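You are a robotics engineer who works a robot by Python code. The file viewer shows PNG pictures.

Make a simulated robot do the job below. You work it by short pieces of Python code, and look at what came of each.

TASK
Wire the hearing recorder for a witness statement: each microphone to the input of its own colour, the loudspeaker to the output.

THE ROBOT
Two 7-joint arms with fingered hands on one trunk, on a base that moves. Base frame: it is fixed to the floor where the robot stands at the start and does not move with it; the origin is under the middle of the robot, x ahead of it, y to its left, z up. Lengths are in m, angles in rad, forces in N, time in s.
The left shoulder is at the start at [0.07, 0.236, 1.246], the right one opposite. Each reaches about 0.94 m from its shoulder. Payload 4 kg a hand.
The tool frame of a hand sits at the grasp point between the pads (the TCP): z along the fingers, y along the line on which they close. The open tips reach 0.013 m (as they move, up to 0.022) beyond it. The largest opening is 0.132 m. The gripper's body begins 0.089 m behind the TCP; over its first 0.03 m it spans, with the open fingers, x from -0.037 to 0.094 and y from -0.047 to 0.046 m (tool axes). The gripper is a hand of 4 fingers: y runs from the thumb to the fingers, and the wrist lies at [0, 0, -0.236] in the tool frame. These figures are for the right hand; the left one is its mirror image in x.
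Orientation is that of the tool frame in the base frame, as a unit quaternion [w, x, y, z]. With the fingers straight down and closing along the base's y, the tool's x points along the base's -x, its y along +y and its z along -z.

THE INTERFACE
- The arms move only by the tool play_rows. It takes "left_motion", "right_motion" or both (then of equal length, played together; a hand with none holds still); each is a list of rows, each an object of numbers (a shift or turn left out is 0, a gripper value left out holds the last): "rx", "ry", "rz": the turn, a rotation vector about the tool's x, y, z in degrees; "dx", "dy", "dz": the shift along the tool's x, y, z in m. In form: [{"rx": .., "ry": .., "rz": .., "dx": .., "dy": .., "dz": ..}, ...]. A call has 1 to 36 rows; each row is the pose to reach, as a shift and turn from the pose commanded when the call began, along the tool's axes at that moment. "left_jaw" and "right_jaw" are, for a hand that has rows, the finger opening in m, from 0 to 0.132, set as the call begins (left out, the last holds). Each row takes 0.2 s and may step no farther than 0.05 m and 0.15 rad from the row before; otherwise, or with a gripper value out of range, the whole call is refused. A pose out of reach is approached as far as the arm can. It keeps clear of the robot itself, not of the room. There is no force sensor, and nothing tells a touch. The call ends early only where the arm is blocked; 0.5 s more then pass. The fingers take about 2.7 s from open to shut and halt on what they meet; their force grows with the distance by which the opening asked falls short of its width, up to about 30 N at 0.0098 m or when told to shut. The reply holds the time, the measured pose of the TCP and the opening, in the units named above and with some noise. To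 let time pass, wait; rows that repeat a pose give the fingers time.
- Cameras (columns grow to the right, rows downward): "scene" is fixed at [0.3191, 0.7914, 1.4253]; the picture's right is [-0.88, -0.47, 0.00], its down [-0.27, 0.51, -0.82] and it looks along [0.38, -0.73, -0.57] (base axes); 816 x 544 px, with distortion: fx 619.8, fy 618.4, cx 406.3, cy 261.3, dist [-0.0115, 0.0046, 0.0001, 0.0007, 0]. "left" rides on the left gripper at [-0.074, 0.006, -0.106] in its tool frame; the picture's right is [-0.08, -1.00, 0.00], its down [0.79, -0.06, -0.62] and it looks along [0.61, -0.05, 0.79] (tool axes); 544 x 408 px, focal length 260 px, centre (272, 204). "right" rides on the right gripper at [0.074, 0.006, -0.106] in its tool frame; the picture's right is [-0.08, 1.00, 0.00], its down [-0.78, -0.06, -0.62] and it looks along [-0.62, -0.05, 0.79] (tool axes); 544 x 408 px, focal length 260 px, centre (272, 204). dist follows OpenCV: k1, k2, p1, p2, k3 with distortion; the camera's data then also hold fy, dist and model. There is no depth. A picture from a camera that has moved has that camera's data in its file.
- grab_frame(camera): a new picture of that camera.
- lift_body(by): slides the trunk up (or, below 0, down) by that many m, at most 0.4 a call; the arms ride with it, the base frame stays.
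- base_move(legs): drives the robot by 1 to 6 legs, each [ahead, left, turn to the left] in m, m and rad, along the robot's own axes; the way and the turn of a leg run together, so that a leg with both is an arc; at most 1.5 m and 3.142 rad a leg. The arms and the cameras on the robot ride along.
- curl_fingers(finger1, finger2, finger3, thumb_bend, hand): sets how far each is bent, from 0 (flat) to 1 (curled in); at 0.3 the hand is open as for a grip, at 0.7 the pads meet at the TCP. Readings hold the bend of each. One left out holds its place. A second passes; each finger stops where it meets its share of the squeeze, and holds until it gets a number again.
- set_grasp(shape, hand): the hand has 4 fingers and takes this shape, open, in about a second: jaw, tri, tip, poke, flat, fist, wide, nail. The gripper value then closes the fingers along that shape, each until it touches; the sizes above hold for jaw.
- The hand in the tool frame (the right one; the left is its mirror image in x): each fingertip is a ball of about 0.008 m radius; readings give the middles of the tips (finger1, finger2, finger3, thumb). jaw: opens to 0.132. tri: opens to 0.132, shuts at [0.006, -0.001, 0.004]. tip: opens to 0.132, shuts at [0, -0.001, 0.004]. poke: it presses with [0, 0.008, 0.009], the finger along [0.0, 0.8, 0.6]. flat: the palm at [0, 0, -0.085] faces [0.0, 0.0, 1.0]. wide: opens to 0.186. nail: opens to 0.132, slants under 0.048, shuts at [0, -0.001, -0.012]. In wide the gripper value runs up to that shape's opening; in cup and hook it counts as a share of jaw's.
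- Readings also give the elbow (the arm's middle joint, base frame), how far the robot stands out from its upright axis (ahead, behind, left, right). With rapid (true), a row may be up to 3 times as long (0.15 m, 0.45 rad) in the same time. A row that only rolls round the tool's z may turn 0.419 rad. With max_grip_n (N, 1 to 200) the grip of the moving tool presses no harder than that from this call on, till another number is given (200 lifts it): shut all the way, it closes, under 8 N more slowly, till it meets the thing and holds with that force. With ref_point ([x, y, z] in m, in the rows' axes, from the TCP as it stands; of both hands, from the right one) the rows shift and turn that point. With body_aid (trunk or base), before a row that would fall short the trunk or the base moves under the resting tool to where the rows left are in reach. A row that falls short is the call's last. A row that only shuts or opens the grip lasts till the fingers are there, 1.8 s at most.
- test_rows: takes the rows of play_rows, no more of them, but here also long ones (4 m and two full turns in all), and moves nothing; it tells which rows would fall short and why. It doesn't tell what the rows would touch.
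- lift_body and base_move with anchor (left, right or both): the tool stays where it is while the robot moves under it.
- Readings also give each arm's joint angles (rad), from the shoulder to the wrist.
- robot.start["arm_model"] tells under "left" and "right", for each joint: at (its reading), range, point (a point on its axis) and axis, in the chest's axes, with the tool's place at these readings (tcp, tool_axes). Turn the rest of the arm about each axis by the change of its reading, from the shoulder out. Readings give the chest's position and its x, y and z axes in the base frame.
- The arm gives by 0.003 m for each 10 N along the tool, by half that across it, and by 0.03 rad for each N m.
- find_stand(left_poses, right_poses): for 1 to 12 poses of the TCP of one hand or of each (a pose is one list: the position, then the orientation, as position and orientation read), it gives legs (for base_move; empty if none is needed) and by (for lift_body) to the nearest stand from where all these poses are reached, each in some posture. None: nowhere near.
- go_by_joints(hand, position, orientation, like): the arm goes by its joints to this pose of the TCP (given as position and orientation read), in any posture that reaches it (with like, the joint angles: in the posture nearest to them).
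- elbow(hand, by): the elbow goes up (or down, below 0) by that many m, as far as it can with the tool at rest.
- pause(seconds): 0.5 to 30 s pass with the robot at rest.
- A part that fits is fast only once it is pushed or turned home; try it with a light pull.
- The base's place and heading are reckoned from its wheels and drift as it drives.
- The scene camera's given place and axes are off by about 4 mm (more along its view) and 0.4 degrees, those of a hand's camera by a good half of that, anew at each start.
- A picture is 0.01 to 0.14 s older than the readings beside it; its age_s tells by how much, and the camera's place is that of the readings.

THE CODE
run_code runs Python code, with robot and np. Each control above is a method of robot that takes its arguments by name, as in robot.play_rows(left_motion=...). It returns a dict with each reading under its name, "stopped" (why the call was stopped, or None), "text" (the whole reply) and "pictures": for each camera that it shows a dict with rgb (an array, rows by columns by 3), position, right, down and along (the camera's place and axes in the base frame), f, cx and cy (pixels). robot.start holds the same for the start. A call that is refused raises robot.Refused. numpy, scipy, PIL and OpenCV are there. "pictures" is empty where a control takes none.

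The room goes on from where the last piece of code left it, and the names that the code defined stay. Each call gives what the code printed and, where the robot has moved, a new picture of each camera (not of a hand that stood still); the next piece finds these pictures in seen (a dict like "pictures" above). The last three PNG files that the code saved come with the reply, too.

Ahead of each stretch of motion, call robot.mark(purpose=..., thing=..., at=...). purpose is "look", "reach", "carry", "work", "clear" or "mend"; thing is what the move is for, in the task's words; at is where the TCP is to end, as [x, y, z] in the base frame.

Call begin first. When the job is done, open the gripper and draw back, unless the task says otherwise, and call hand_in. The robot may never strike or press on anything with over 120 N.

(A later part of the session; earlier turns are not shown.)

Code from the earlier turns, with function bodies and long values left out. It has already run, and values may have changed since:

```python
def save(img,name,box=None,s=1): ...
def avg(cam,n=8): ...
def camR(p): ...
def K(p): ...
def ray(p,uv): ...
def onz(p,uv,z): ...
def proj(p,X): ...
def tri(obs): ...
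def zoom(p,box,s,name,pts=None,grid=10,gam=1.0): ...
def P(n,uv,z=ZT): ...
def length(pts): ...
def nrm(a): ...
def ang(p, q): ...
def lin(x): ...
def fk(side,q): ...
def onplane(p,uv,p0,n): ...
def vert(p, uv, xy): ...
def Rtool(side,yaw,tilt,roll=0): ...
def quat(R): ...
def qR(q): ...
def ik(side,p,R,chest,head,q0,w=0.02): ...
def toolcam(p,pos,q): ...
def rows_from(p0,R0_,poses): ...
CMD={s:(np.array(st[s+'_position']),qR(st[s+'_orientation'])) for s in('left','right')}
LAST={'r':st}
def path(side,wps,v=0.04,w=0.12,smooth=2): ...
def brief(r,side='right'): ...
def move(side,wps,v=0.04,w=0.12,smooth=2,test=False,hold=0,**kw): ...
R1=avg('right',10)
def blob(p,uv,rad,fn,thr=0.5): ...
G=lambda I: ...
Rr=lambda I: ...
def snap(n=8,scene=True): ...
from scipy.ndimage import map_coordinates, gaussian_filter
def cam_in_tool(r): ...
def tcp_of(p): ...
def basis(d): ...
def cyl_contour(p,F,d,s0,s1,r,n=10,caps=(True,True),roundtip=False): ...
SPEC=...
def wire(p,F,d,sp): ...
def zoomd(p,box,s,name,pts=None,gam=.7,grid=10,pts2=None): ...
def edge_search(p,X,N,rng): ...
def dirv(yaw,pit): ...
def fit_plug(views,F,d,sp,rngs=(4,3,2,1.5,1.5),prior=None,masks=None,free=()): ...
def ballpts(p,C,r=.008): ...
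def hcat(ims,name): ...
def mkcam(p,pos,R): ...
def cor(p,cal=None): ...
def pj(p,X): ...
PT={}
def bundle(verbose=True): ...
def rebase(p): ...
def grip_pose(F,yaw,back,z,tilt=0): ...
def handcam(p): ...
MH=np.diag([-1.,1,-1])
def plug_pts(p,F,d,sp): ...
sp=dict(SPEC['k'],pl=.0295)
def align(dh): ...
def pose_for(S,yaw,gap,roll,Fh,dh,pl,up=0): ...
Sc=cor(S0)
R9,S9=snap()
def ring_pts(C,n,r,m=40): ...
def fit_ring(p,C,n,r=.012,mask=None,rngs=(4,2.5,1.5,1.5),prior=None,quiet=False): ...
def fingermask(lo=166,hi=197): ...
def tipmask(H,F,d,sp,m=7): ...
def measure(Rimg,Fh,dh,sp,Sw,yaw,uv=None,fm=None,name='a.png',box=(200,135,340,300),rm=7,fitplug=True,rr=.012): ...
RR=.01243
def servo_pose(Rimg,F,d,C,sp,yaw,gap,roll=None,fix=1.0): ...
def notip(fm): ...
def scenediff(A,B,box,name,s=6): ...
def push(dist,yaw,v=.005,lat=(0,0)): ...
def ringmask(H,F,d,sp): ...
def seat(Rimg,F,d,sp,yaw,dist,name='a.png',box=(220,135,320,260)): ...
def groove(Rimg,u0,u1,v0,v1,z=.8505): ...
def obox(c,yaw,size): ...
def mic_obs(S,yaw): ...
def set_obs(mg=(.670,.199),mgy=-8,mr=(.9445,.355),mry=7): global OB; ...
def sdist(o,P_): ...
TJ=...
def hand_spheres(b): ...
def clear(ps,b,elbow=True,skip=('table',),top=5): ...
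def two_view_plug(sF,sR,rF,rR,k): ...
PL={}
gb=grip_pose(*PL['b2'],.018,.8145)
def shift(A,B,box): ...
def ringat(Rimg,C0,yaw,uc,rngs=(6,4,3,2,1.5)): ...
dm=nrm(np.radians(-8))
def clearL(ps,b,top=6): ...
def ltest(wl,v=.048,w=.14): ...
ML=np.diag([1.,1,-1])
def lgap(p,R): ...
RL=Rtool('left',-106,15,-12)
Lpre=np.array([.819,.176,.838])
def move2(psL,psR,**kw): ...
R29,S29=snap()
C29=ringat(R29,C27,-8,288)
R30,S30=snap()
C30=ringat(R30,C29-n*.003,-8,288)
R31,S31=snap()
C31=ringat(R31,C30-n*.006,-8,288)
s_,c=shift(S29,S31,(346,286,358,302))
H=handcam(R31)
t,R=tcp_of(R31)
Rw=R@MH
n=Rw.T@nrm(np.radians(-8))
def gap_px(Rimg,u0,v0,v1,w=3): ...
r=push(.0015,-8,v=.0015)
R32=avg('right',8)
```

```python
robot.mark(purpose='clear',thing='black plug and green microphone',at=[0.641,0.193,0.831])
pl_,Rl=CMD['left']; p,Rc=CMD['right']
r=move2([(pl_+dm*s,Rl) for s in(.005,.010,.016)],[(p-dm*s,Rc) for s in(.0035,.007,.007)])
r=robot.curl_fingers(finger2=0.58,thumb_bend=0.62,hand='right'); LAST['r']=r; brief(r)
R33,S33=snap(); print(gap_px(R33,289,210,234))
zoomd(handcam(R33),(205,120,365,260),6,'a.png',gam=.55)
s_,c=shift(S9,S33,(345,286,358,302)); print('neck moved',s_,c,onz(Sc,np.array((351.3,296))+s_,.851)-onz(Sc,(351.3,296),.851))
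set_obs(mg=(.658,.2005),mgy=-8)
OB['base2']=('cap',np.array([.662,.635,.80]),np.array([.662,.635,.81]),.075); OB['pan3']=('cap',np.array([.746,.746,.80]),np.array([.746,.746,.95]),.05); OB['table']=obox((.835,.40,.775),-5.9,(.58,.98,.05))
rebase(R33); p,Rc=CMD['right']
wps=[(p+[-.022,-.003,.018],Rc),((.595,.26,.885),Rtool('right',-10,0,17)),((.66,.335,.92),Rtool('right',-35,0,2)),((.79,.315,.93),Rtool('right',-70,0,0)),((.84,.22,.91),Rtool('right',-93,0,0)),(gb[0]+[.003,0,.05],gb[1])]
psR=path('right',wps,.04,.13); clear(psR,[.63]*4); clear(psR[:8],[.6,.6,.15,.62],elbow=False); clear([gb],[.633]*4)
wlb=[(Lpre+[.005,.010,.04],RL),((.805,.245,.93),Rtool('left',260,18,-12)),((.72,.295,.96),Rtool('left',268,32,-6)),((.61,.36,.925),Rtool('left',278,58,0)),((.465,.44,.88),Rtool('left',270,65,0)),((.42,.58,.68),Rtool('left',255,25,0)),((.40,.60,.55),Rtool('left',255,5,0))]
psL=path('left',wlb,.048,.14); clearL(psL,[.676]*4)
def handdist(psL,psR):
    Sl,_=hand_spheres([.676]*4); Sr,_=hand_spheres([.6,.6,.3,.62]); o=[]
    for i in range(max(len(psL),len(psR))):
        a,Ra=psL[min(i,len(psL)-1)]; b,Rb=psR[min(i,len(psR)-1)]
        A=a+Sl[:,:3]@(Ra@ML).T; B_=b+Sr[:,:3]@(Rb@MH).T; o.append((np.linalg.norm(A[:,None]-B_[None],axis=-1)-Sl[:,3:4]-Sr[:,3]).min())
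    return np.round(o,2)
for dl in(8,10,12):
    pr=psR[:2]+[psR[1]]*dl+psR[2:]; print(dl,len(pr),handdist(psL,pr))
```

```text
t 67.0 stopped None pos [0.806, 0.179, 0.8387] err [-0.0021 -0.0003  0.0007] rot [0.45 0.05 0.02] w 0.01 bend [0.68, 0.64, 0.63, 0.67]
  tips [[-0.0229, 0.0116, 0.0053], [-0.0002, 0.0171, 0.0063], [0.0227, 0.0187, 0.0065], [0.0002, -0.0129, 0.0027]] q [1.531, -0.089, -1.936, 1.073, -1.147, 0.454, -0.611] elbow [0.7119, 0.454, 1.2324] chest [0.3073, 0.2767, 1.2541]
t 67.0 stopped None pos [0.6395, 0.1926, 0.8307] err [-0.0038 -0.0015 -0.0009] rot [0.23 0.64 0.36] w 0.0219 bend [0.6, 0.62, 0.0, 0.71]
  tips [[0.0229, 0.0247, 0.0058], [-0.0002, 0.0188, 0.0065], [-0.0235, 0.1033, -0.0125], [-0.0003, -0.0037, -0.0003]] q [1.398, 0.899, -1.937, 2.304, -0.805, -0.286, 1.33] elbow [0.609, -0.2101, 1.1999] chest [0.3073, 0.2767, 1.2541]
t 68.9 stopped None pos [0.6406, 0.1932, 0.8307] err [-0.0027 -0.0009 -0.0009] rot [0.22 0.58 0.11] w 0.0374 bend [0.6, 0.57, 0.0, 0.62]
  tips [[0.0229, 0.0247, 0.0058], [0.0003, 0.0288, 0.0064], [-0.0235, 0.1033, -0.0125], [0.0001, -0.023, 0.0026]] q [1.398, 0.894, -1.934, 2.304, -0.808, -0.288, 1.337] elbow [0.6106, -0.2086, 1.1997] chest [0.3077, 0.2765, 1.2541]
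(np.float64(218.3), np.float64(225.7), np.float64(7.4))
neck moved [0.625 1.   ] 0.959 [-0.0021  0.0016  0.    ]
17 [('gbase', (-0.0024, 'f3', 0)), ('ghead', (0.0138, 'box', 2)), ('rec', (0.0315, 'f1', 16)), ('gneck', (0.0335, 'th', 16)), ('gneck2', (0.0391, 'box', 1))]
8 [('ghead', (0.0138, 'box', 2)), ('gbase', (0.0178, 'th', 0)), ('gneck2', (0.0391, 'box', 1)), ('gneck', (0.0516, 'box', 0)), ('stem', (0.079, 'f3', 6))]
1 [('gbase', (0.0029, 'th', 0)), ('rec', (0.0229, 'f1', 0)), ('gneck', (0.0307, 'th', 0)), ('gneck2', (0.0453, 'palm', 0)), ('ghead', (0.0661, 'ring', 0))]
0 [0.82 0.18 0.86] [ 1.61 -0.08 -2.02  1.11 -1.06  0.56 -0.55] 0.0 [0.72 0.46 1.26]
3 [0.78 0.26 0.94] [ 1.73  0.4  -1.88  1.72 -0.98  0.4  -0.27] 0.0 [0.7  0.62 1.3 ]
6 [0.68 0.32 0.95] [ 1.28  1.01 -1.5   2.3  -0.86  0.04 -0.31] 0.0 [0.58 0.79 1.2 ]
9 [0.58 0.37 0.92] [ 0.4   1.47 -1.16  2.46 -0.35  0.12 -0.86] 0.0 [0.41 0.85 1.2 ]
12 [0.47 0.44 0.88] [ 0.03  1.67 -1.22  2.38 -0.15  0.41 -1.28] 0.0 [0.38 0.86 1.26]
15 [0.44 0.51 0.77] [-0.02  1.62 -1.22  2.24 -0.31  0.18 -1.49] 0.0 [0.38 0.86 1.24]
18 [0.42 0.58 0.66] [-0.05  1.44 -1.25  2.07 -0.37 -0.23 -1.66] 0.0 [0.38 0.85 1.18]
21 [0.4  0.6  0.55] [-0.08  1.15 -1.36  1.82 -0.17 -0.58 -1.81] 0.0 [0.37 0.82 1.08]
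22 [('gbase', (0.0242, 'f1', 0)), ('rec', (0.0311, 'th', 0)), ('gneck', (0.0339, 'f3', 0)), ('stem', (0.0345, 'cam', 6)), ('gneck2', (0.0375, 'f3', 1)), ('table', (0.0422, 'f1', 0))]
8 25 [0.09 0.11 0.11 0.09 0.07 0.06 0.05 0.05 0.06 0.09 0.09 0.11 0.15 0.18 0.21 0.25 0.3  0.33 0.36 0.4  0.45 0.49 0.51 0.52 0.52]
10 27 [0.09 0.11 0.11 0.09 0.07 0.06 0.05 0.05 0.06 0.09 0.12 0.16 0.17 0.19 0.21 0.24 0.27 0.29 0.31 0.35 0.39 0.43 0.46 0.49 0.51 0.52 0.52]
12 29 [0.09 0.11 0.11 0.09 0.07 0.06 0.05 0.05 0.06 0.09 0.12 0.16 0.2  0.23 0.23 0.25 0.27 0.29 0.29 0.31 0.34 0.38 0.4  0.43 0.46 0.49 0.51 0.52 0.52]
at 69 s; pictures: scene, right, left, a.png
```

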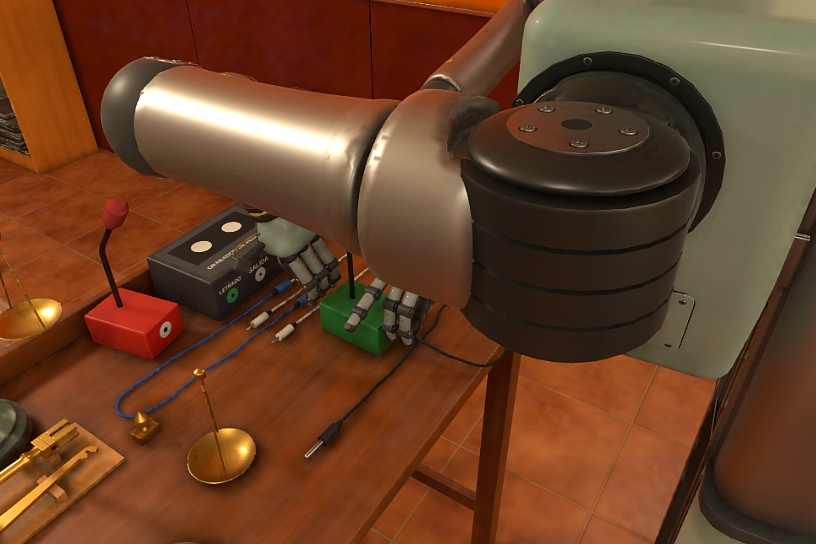

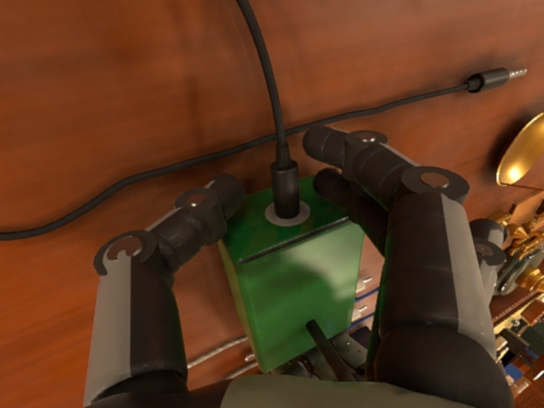

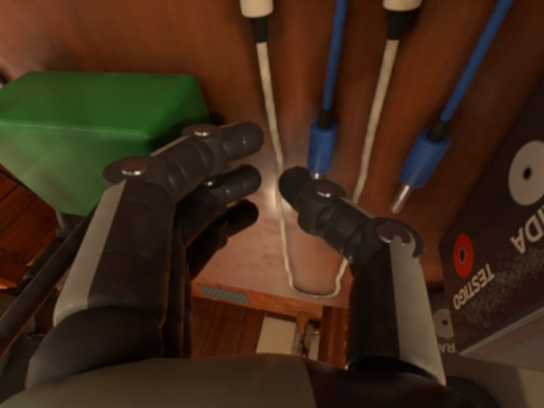

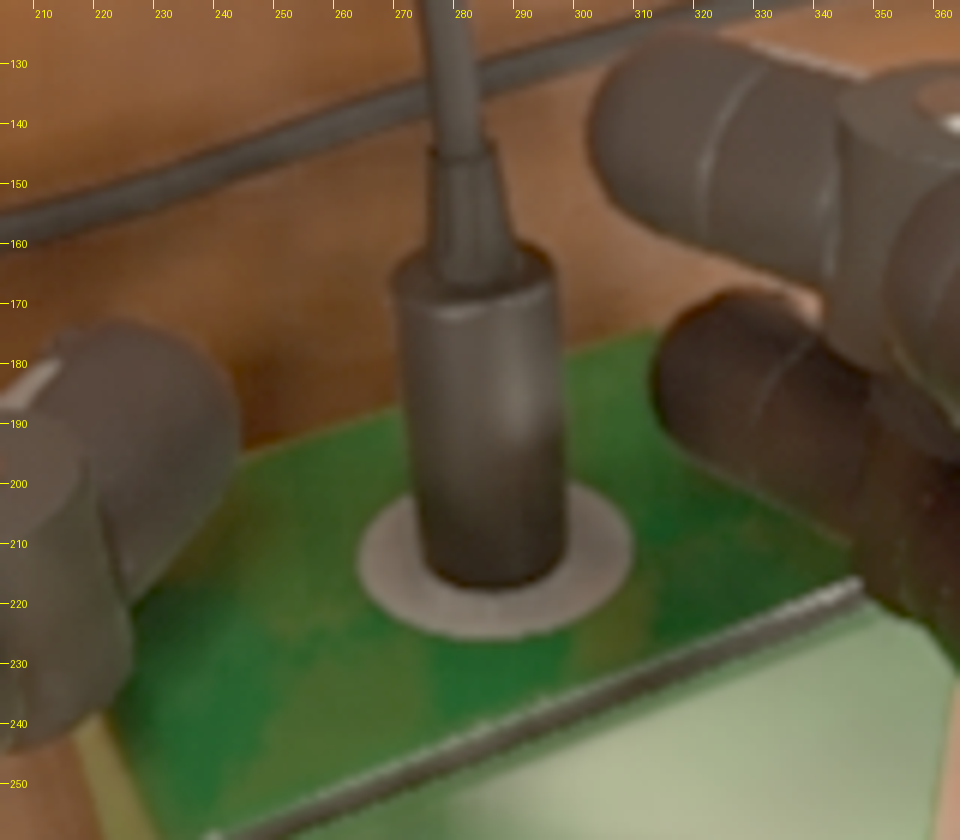

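```python
wps[0]=(p+[-.020,.0,.022],Rc)
psR=path('right',wps,.04,.13); pr=psR[:2]+[psR[1]]*9+psR[2:]
print(robot.test_rows(left_motion=rows_from(*CMD['left'],psL+[psL[-1]]*(len(pr)-len(psL))),right_motion=rows_from(*CMD['right'],pr))['text'].split('\n')[0],handdist(psL,pr).min())
```

```text
every row is in reach 0.04
at 69 s; pictures: scene
```

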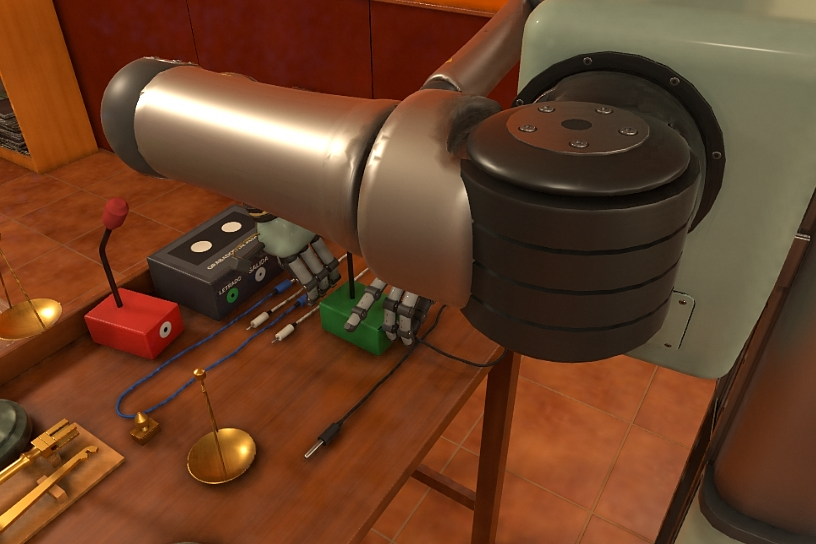

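```python
robot.mark(purpose='reach',thing='plug of the blue lead',at=[float(x) for x in gb[0]])
r=move2(psL,pr,right_jaw=0.022)
R34,S34=snap(); print(tcp_of(R34)[0])
Hc=cor(R34)
zoomd(Hc,(150,60,400,280),5,'a.png',wire(Hc,PL['b2'][0],nrm(np.radians(PL['b2'][1])),SPEC['b']),grid=20)
```

```text
t 75.1 stopped None pos [0.3979, 0.6035, 0.5524] err [-0.0021  0.0035  0.0024] rot [-0.07  0.01  0.03] w 0.0084 bend [0.68, 0.67, 0.67, 0.67]
  tips [[-0.0229, 0.0116, 0.0053], [0.0006, 0.0123, 0.0046], [0.0228, 0.0132, 0.0064], [0.0002, -0.0129, 0.0027]] q [0.525, 1.117, -2.129, 1.843, -0.014, -0.574, -1.593] elbow [0.4429, 0.812, 1.0899] chest [0.3069, 0.2788, 1.2516]
t 75.1 stopped None pos [0.8339, 0.1824, 0.8669] err [0.002  0.0007 0.0024] rot [-0.1  -0.23 -0.11] w 0.0222 bend [0.63, 0.63, 0.63, 0.63]
  tips [[0.0231, 0.0188, 0.0049], [0.0, 0.0193, 0.005], [-0.023, 0.0189, 0.0048], [-0.0003, -0.0203, 0.0039]] q [1.679, 0.377, -1.95, 1.639, -1.223, 0.073, 3.012] elbow [0.7064, -0.0566, 1.2755] chest [0.3069, 0.2788, 1.2516]
[0.8326 0.1835 0.8667]
at 75 s; pictures: scene, right, left, a.png
```

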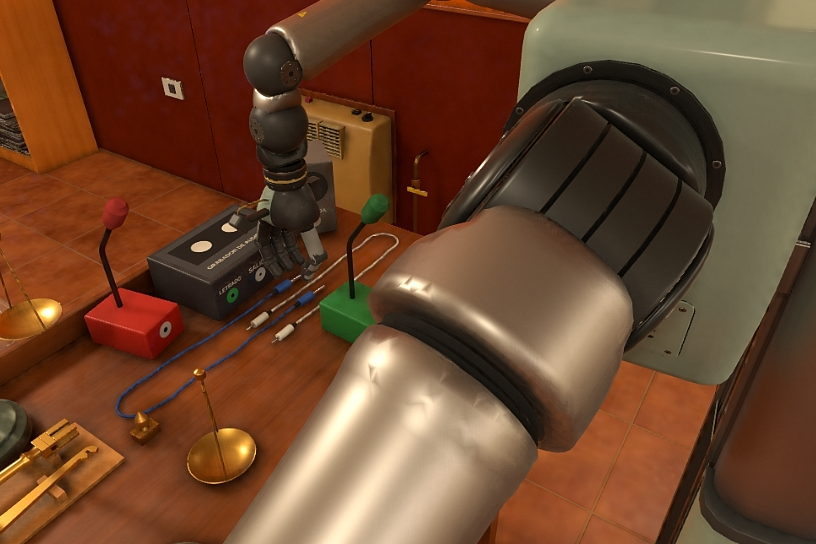

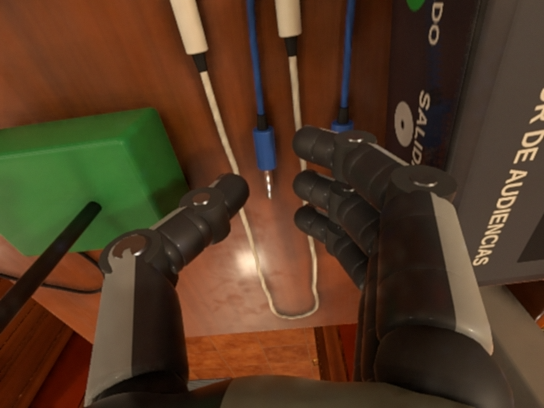

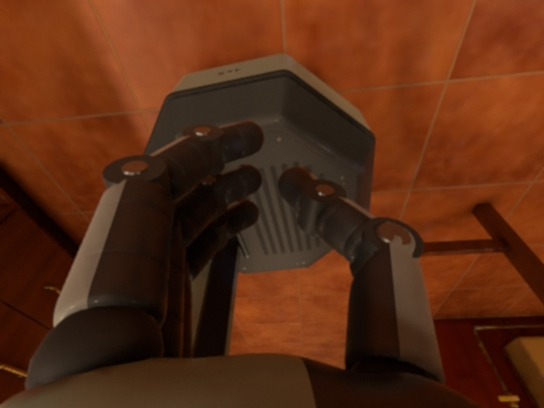

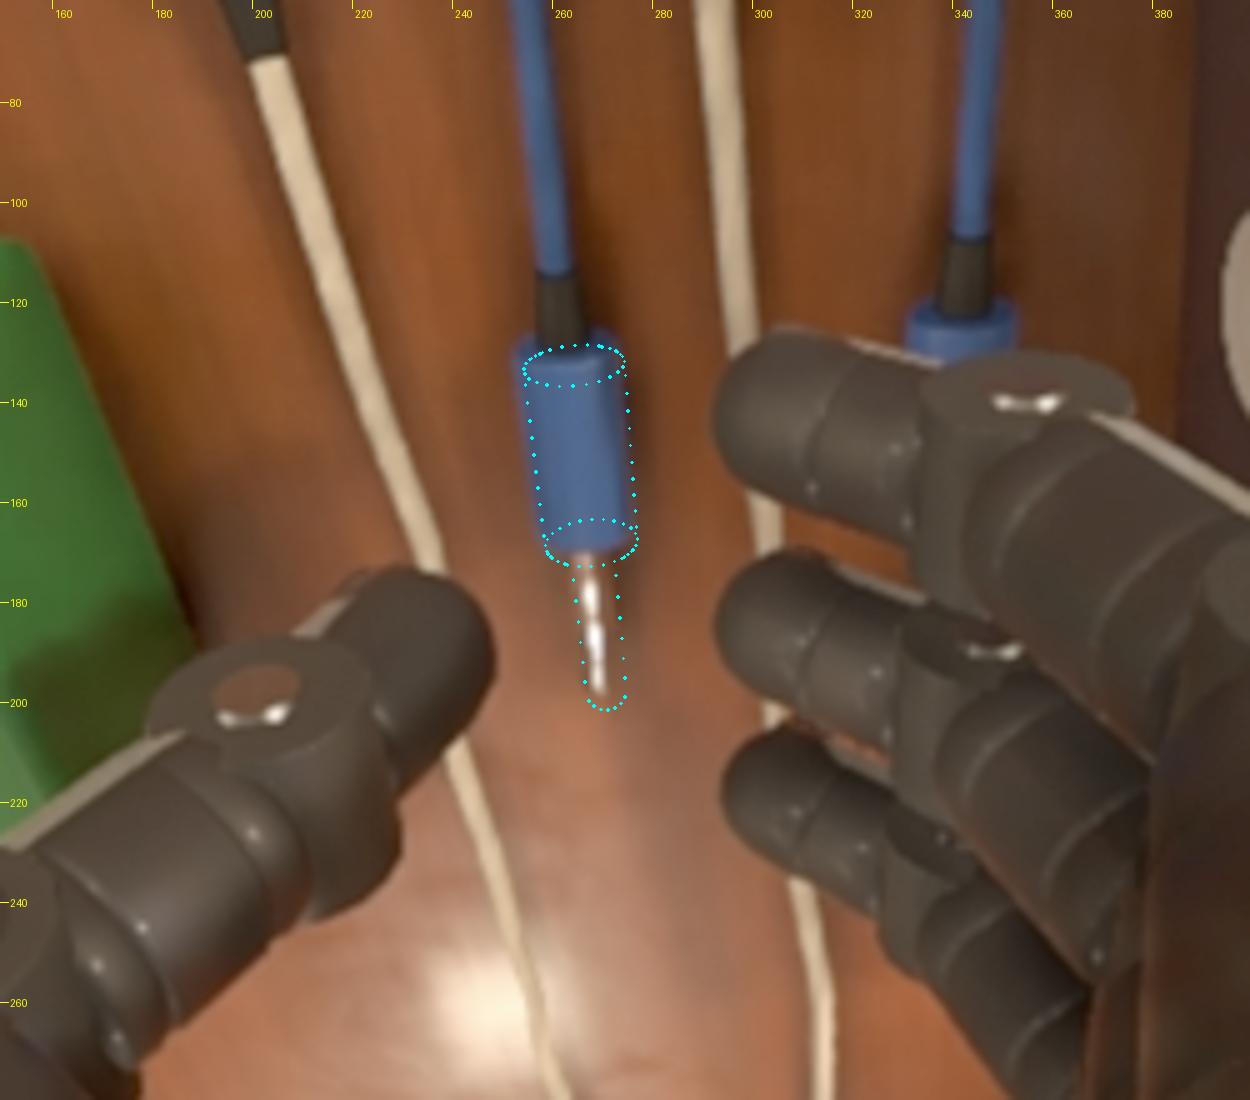

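```python
spb=dict(SPEC['k'],pl=.0295)
def fit_table(Rimg,uvF,uvR,sp,zc,mask=None,name='a.png',box=None):
    Hc=cor(Rimg); a=onz(Hc,uvF,zc); b=onz(Hc,uvR,zc); print('len',np.linalg.norm(a-b))
    F,d,_,E=fit_plug([Hc],a,(a-b)/np.linalg.norm(a-b),sp,rngs=(2,1.5,1.5),masks=[mask],prior=lambda F,d:np.array([(F[2]-zc)/.0012,d[2]/.004]))
    u=np.array(uvF).astype(int); box=box or (u[0]-50,u[1]-70,u[0]+50,u[1]+50)
    zoomd(Hc,tuple(int(x) for x in box),8,name,wire(Hc,F,d,sp),pts2=E[0][0][E[0][2]>0]); return F,d
Fb,db=fit_table(R34,(265.8,165),(262.3,129.5),spb,.8072)
yb=np.degrees(np.arctan2(db[1],db[0])); lft=nrm(np.radians(yb+90))
for uv in((216,110),(226.5,140),(235,168),(294,90),(297.3,122),(302.5,163)):
    X=onz(Hc,uv,.8025)-Fb; print(uv,'along',round(X@db*1e3,1),'left',round(X@lft*1e3,1))
for uv,z in(((154,108),.8005),((125,143),.851),((187,184),.8005)):
    X=onz(Hc,uv,z)-Fb; print('mic',round(X@db*1e3,1),round(X@lft*1e3,1))
```

```text
len 0.02664169954929187
F [0.825  0.1671 0.8083] yaw -99.93 pitch -0.01 rms 0.23 {}
(216, 110) along -39.8 left -29.0
(226.5, 140) along -18.9 left -26.1
(235, 168) along 3.7 left -24.0
(294, 90) along -47.9 left 21.5
(297.3, 122) along -27.6 left 23.2
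(302.5, 163) along 3.7 left 26.3
mic -43.7 -69.3
mic -42.6 -66.3
mic 16.0 -64.6
at 75 s; pictures: a.png
```

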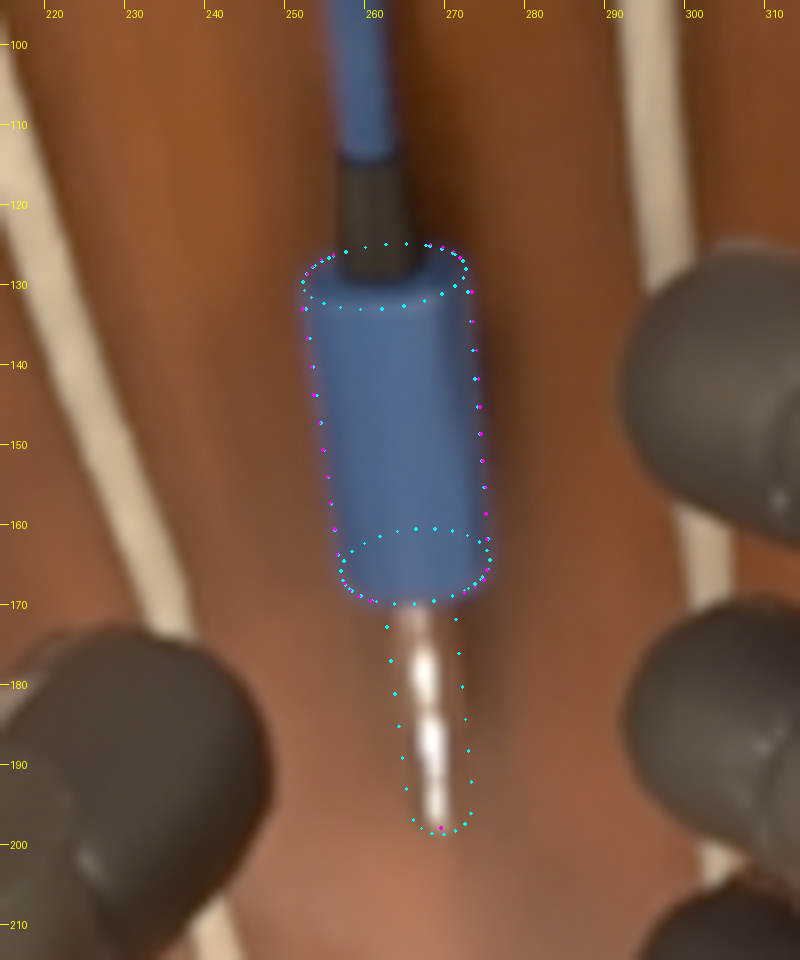

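```python
r=robot.curl_fingers(finger1=0.52,finger2=0.645,finger3=0.50,thumb_bend=0.645,hand='right'); LAST['r']=r; brief(r)
rebase(R34); g=grip_pose(Fb,yb,.0185,.8146); gp=g[0]-lft*.0008; print(gp)
r=move('right',[(gp+[0,0,.02],g[1]),(gp,g[1])],v=.016)
R35=avg('right',8); H=handcam(R35); print(tcp_of(R35)[0])
t,R=tcp_of(R35); Rw=R@MH
Fh,dh,_,E=fit_plug([H],Rw.T@(Fb-t),Rw.T@db,spb,rngs=(4,3,2,1.5,1.5),prior=lambda F,d:np.array([d[2]/.01]))
zoomd(H,(190,110,380,270),6,'a.png',wire(H,Fh,dh,spb),pts2=E[0][0][E[0][2]>0])
```

```text
t 76.0 stopped None pos [0.8339, 0.1825, 0.8669] err [0.002  0.0008 0.0024] rot [-0.1  -0.23 -0.11] w 0.0466 bend [0.52, 0.64, 0.51, 0.64]
  tips [[0.0237, 0.0374, 0.0053], [0.0003, 0.018, 0.0053], [-0.0227, 0.0404, 0.0054], [0.0002, -0.0195, 0.0024]] q [1.679, 0.377, -1.95, 1.639, -1.223, 0.072, 3.012] elbow [0.7064, -0.0566, 1.2755] chest [0.3069, 0.2788, 1.2516]
[0.8279 0.1854 0.8146]
t 77.3 stopped None pos [0.8291, 0.1838, 0.8136] err [ 0.0012 -0.0016 -0.001 ] rot [-0.18 -0.15 -0.37] w 0.0467 bend [0.52, 0.64, 0.5, 0.64]
  tips [[0.0237, 0.0374, 0.0053], [0.0003, 0.018, 0.0053], [-0.0227, 0.0404, 0.0054], [0.0002, -0.0195, 0.0024]] q [1.58, 0.354, -1.981, 1.583, -1.164, -0.002, 2.983] elbow [0.7104, -0.0486, 1.2409] chest [0.3069, 0.2787, 1.2517]
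[0.829  0.1848 0.8146]
F [ 0.0179  0.     -0.0068] yaw 0.27 pitch -0.06 rms 0.1 {}
at 78 s; pictures: scene, right, a.png
```

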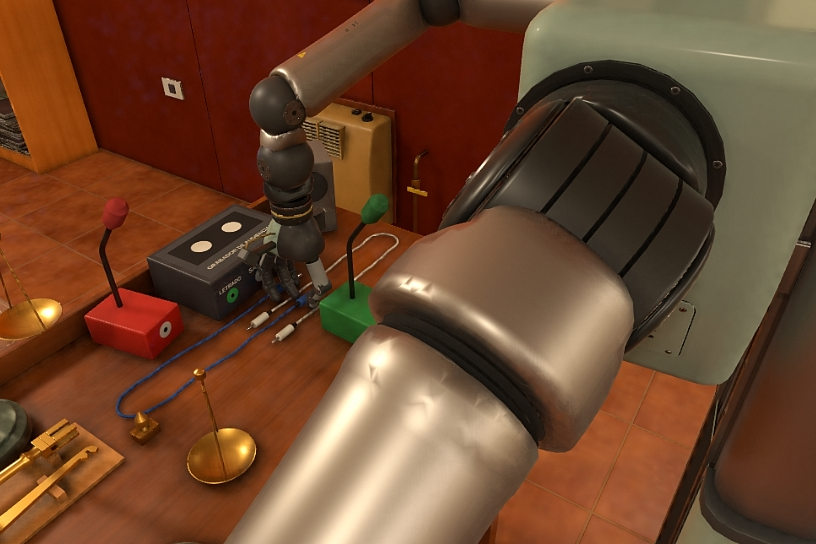

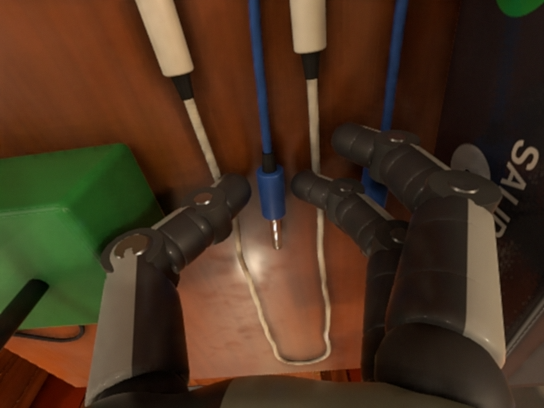

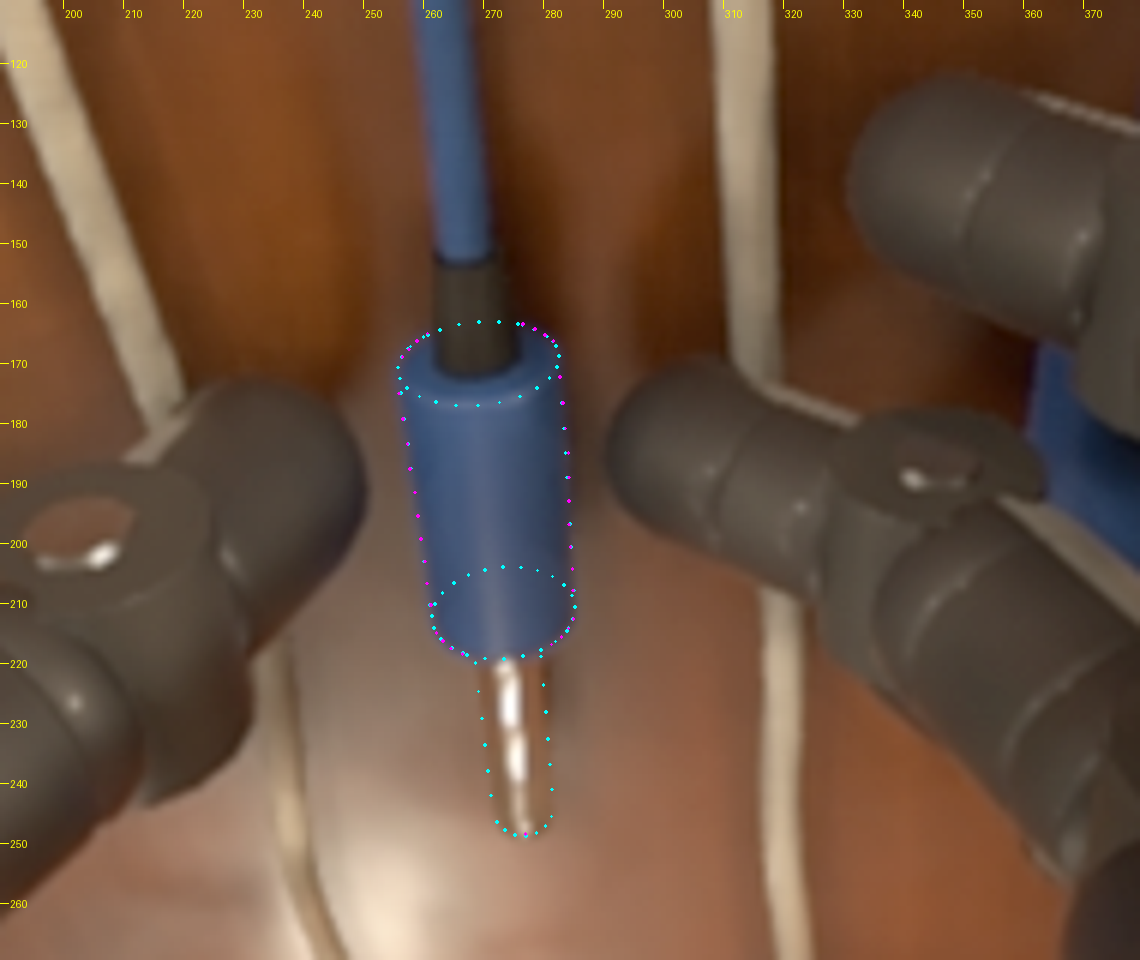

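```python
r=robot.curl_fingers(finger2=0.8,thumb_bend=0.8,hand='right'); LAST['r']=r; brief(r)
R36=avg('right',8); H=handcam(R36); print(tcp_of(R36)[0])
zoomd(H,(190,110,380,270),6,'a.png',wire(H,Fh,dh,spb))
```

```text
t 78.5 stopped None pos [0.8287, 0.1843, 0.8135] err [ 0.0008 -0.0011 -0.0011] rot [-0.1  -0.24 -0.37] w 0.0377 bend [0.52, 0.66, 0.5, 0.69]
  tips [[0.0237, 0.0374, 0.0053], [0.0005, 0.0141, 0.0052], [-0.0226, 0.0415, 0.0045], [-0.0002, -0.0099, 0.0023]] q [1.58, 0.354, -1.981, 1.583, -1.162, -0.002, 2.983] elbow [0.7111, -0.0492, 1.2415] chest [0.3066, 0.2789, 1.2516]
[0.8287 0.1851 0.8146]
at 79 s; pictures: scene, right, a.png
```

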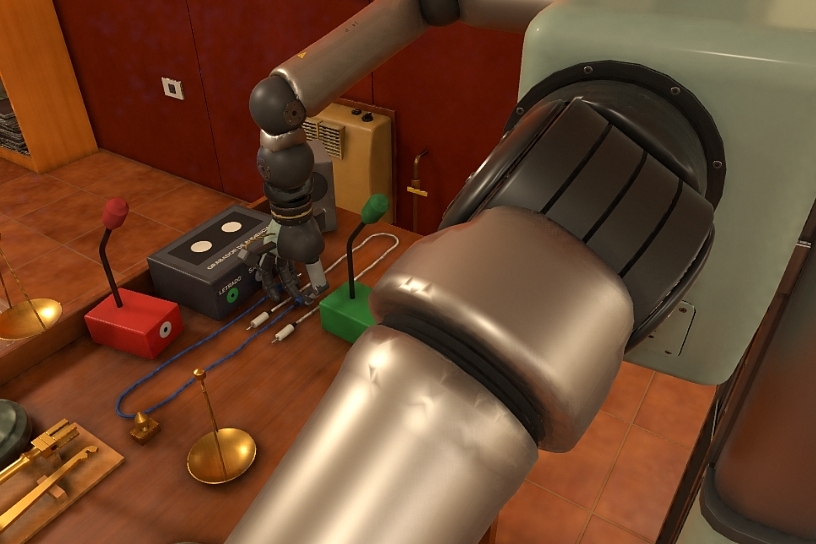

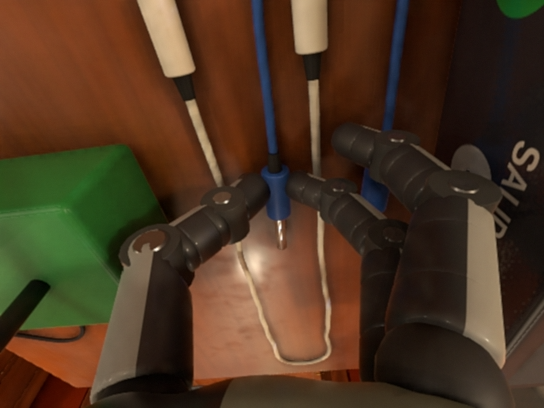

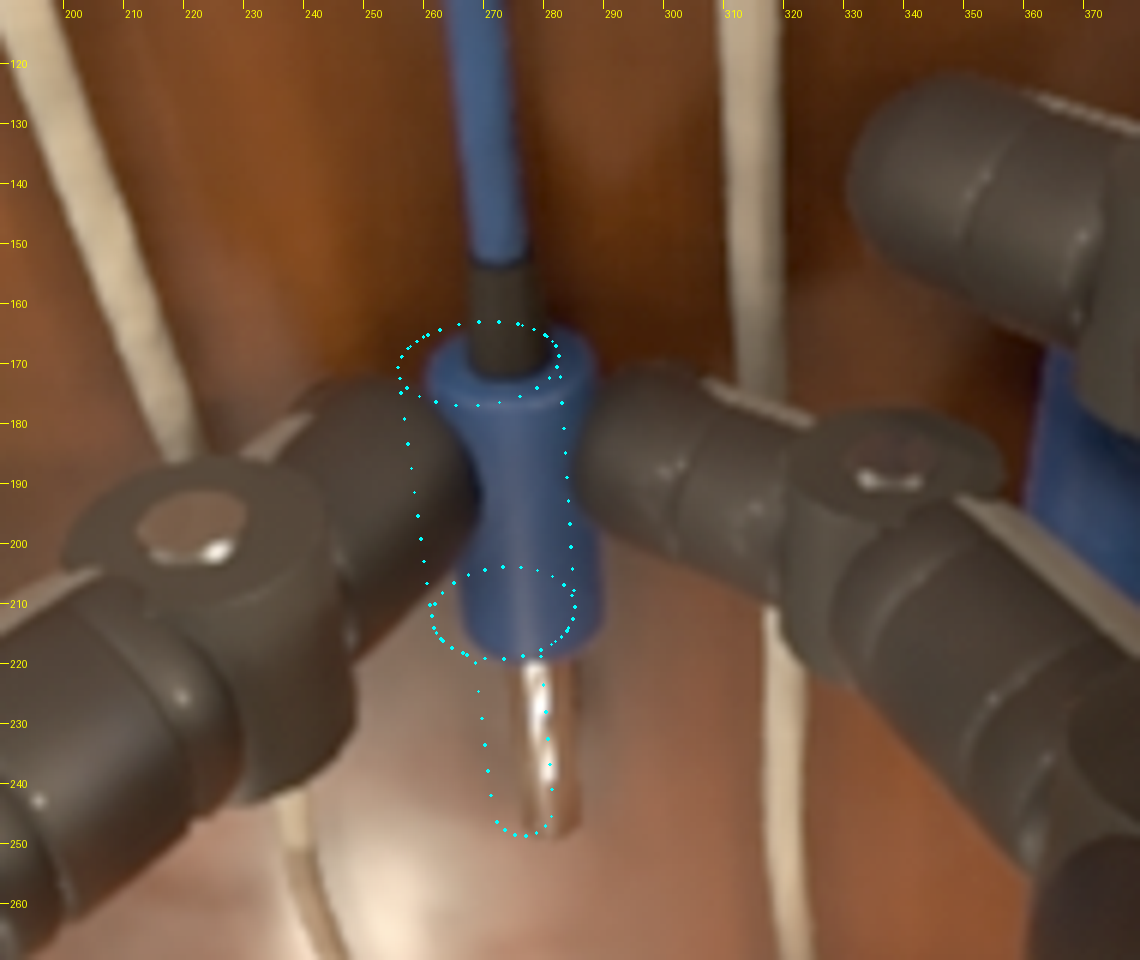

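```python
Fh=Fh+[0,.0027,0]
SMR=onz(Sc,(164.95,329.0),.8305); print(SMR,PT['mr'])
tgt=pose_for(SMR,7,.025,25,Fh,dh,.0295); p,Rc=CMD['right']
wps=[(p+[0,0,.012],Rc),(p+[.002,.012,.05],Rtool('right',-92,0,0)),((.845,.28,.875),Rtool('right',-40,0,8)),(tgt[0]+[-.008,-.008,.015],Rtool('right',2,0,22)),tgt]
ps=move('right',wps,test=True,v=.03,w=.12); clear(ps,[.52,.66,.5,.69]); clear([pose_for(SMR,7,-.03,25,Fh,dh,.0295)],[.52,.66,.2,.69])
```

```text
[0.9461 0.3542 0.8305] [0.9437 0.3559 0.8327]
18 every row is in reach
right fingertips at the last pose, as now bent (base frame): [[0.849, 0.371, 0.846], [0.874, 0.353, 0.836], [0.894, 0.38, 0.848], [0.877, 0.331, 0.829]]
18 [('gbase', (0.0138, 'th', 0)), ('rec', (0.0175, 'f3', 7)), ('gneck', (0.034, 'th', 0)), ('rbase', (0.0389, 'f3', 17)), ('gneck2', (0.043, 'palm', 0))]
1 [('rec', (-0.0112, 'th', 0)), ('rbase', (0.0049, 'th', 0)), ('rhead', (0.0268, 'palm', 0)), ('rneck2', (0.0384, 'palm', 0)), ('pan2', (0.0436, 'f3', 0))]
at 79 s; pictures: scene
```

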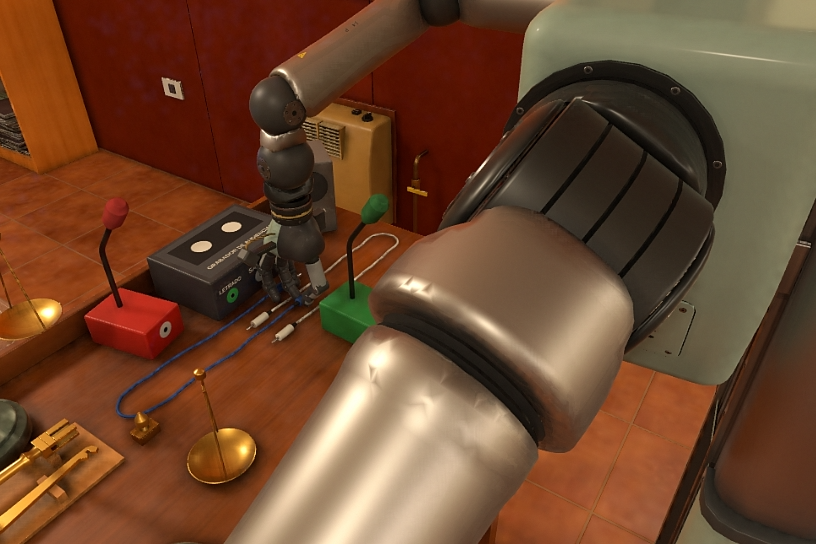

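```python
H1=cor(R1)
print('rec corners',tri([(Sc,(210.5,283.5)),(H1,(369.5,123.5))])[0],tri([(Sc,(294.5,223)),(H1,(232.5,127.5))])[0],onz(H1,(356.5,108),.8005),onz(H1,(237.5,111.5),.8005),onz(H1,(354.5,199.5),.875),onz(H1,(242,202),.875))
print('red mic',onz(H1,(376,126.5),.8005),onz(H1,(385.5,138),.851),onz(H1,(382,193),.851),[onz(Sc,u,.8005) for u in((93,341),(152,359),(184,328))])
print('rim base',onz(H1,(220,181.5),.8005),onz(H1,(366,180),.8005),[onz(Sc,u,.8005) for u in((0,388),(85,338))])
print('rim top',onz(H1,(220,194),.84),onz(H1,(366,195.5),.84),tri([(Sc,(246.5,206.5)),(H1,(225,201))]))
print('spk',onz(H1,(172.5,112),.8005),onz(H1,(213.5,141),.8005),onz(H1,(195.5,185),.944),onz(H1,(164,225),.944))
Bm=onz(Sc,(119.5,305.5),0.851); print('red neck',Bm,[onplane(Sc,u,Bm,nrm(np.radians(97))) for u in [(101,249),(108,228),(116,208)]])
_hs=hand_spheres
def hand_spheres(b):
    Sp,nm=_hs(b)
    for i,k in enumerate(nm):
        if k=='ring': Sp[i,3]=.034
        if k=='wrist': Sp[i,3]=.04
    return Sp,nm
```

```text
rec corners [0.9143 0.2828 0.8757] [0.9068 0.0868 0.8755] [0.9162 0.2835 0.8005] [0.9081 0.0855 0.8005] [1.0502 0.2783 0.875 ] [1.042 0.081 0.875]
red mic [0.9505 0.3213 0.8005] [0.9494 0.3203 0.851 ] [1.0572 0.3349 0.851 ] [array([1.052 , 0.4012, 0.8005]), array([0.9458, 0.3882, 0.8005]), array([0.9539, 0.3168, 0.8005])]
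rim base [1.0437 0.0294 0.8005] [1.0604 0.3206 0.8005] [array([1.0855, 0.5252, 0.8005]), array([1.068 , 0.4022, 0.8005])]
rim top [1.0466 0.0352 0.84  ] [1.0692 0.3109 0.84  ] (array([1.055 , 0.043 , 0.8474]), [np.float64(0.0027846763621717434), np.float64(0.0027846763621716406)])
spk [ 0.9013 -0.0234  0.8005] [0.9573 0.0344 0.8005] [0.9566 0.0358 0.944 ] [ 1.0258 -0.031   0.944 ]
red neck [1.0219 0.3621 0.851 ] [array([1.0207, 0.3619, 0.9501]), array([0.9953, 0.3588, 0.9893]), array([0.9705, 0.3558, 1.0246])]
at 79 s; pictures: none, as the robot has not moved
```

```python
OB['rec']=obox((.9787,.182,.838),-2.25,(.137,.199,.075)); OB['spk']=obox((.9635,-.0275,.872),-44,(.096,.082,.144))
for k,v in mic_obs((.9465,.3545),7).items(): OB['r'+k]=v
for roll in(8,11,14,17):
    print(roll,end=' '); clear([pose_for(SMR,7,g_,roll,Fh,dh,.0295) for g_ in(-.02,-.036)],[.52,.66,.2,.69],top=4)
```

```text
8 2 [('rhead', (-0.004, 'ring', 1)), ('rbase', (0.0008, 'th', 1)), ('rec', (0.0016, 'th', 0)), ('rneck2', (0.0121, 'box', 1))]
11 2 [('rec', (-0.0006, 'th', 0)), ('rbase', (0.0007, 'th', 1)), ('rhead', (0.003, 'ring', 1)), ('rneck2', (0.0177, 'box', 1))]
14 2 [('rec', (-0.0027, 'th', 0)), ('rbase', (0.0004, 'th', 1)), ('rhead', (0.011, 'ring', 1)), ('rneck2', (0.0229, 'palm', 1))]
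17 2 [('rec', (-0.0051, 'th', 0)), ('rbase', (0.0004, 'th', 1)), ('rhead', (0.0136, 'palm', 1)), ('rneck2', (0.0251, 'palm', 1))]
at 79 s; pictures: none, as the robot has not moved
```

```python
H=handcam(R36); ex=np.array([1.,0,0])
for n_,uv,x in(('pip c',(150,241),-.0125),('pip outer',(121,258),-.011),('dip c',(221,196),-.011),('dip outer',(199.5,199),-.010),('prox outer',(110,310),-.006),('prox outer2',(95,395),-.006)):
    print(n_,onplane(H,uv,(x,0,0),ex))
zoomd(H,(70,160,290,408),5,'a.png',grid=20,gam=.5)
```

```text
pip c [-0.0125 -0.0412  0.042 ]
pip outer [-0.011  -0.0496  0.0477]
dip c [-0.011  -0.0205  0.0157]
dip outer [-0.01   -0.0301  0.0155]
prox outer [-0.006  -0.0478  0.0636]
prox outer2 [-0.006  -0.0406  0.085 ]
at 79 s; pictures: a.png
```

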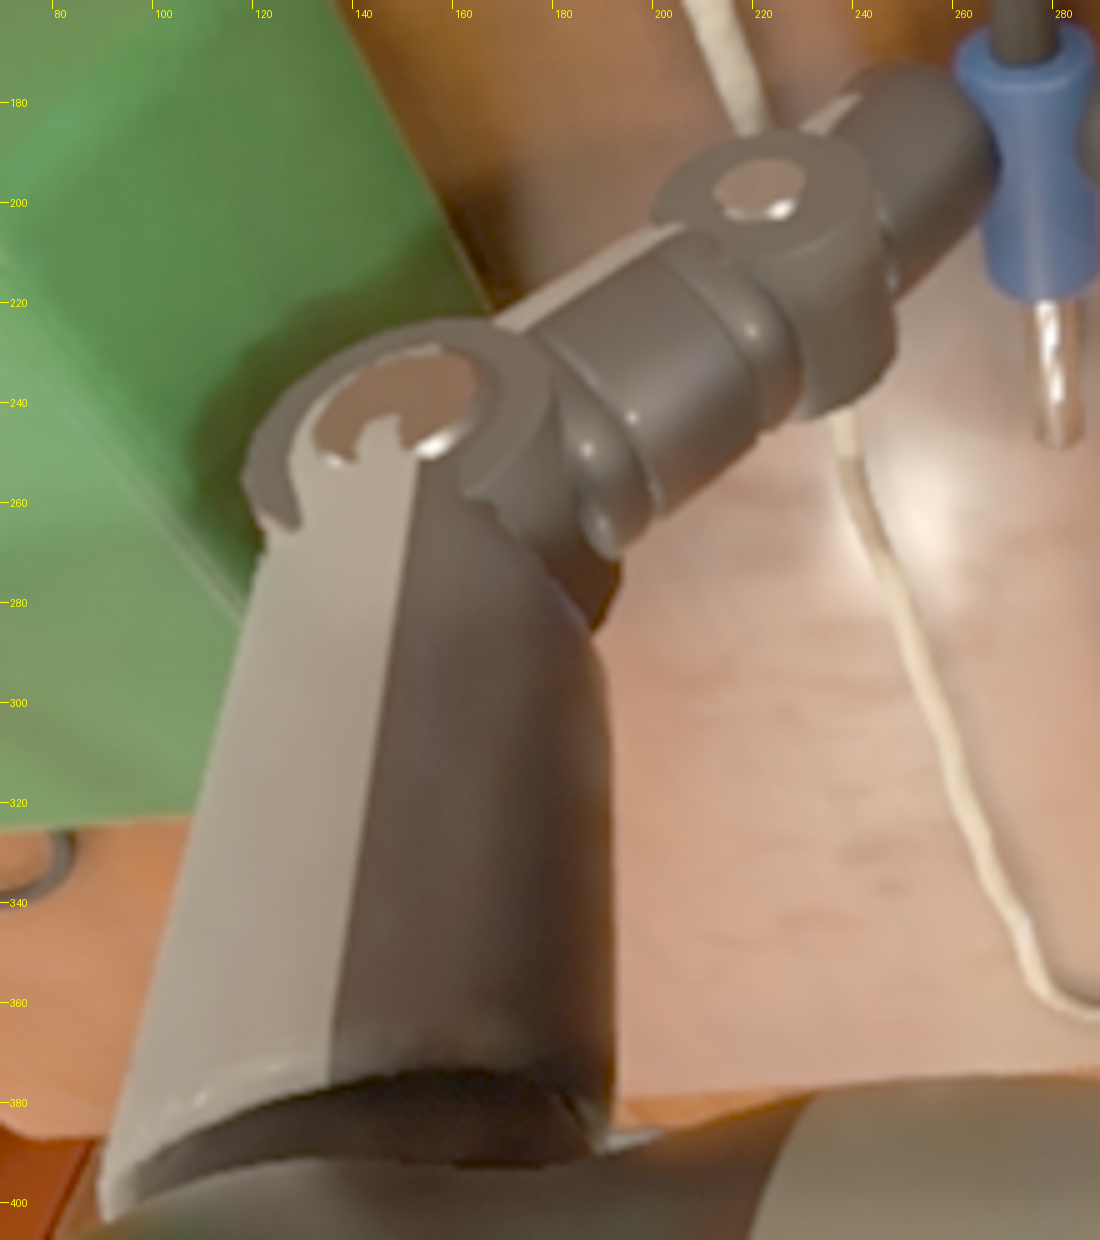

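```python
TJ[3]=[(-.010,-.003),(-.0205,.0157),(-.0385,.043)]; TJ[2]=[(-.026,-.004),(-.033,.017),(-.047,.045)]
tgt=pose_for(SMR,7,.025,11,Fh,dh,.0295); p,Rc=CMD['right']
wps=[(p+[0,0,.012],Rc),(p+[.001,.012,.05],Rtool('right',-92,0,0)),((.84,.28,.878),Rtool('right',-40,0,4)),(tgt[0]+[-.008,-.008,.015],Rtool('right',2,0,10)),tgt]
robot.mark(purpose='carry',thing='blue plug to the red microphone',at=[0.928,0.348,0.836])
r=move('right',wps,v=.03,w=.12)
R37a=avg('right',3)
r=robot.curl_fingers(finger3=0.25,hand='right'); LAST['r']=r; brief(r)
R37,S37=snap()
hcat([zoomd(handcam(x),(215,140,335,300),6,'a.png',wire(handcam(x),Fh,dh,spb),pts2=proj(cor(x),SMR)).copy() for x in(R37a,R37)],'a.png')
zoomd(cor(S37),(100,260,300,440),6,'b.png',grid=20)
```

```text
t 82.7 stopped None pos [0.8764, 0.3412, 0.8355] err [ 0.0017 -0.0003 -0.0011] rot [-0.18 -0.3  -0.08] w 0.0377 bend [0.52, 0.66, 0.5, 0.69]
  tips [[0.0237, 0.0374, 0.0053], [0.0005, 0.0141, 0.0052], [-0.0226, 0.0415, 0.0045], [-0.0002, -0.0099, 0.0023]] q [1.686, -0.01, -2.185, 1.251, -0.817, 0.351, 1.262] elbow [0.7218, 0.0708, 1.2778] chest [0.3071, 0.2796, 1.2543]
t 83.6 stopped None pos [0.8765, 0.3415, 0.8355] err [ 0.0018 -0.     -0.0011] rot [-0.07 -0.28 -0.19] w 0.0377 bend [0.52, 0.66, 0.36, 0.69]
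  tips [[0.0237, 0.0374, 0.0053], [0.0005, 0.0141, 0.0052], [-0.0235, 0.0644, 0.0053], [-0.0002, -0.0099, 0.0023]] q [1.686, -0.009, -2.183, 1.253, -0.817, 0.349, 1.262] elbow [0.7218, 0.0708, 1.2778] chest [0.3072, 0.2798, 1.2542]
at 84 s; pictures: scene, right, a.png, b.png
```

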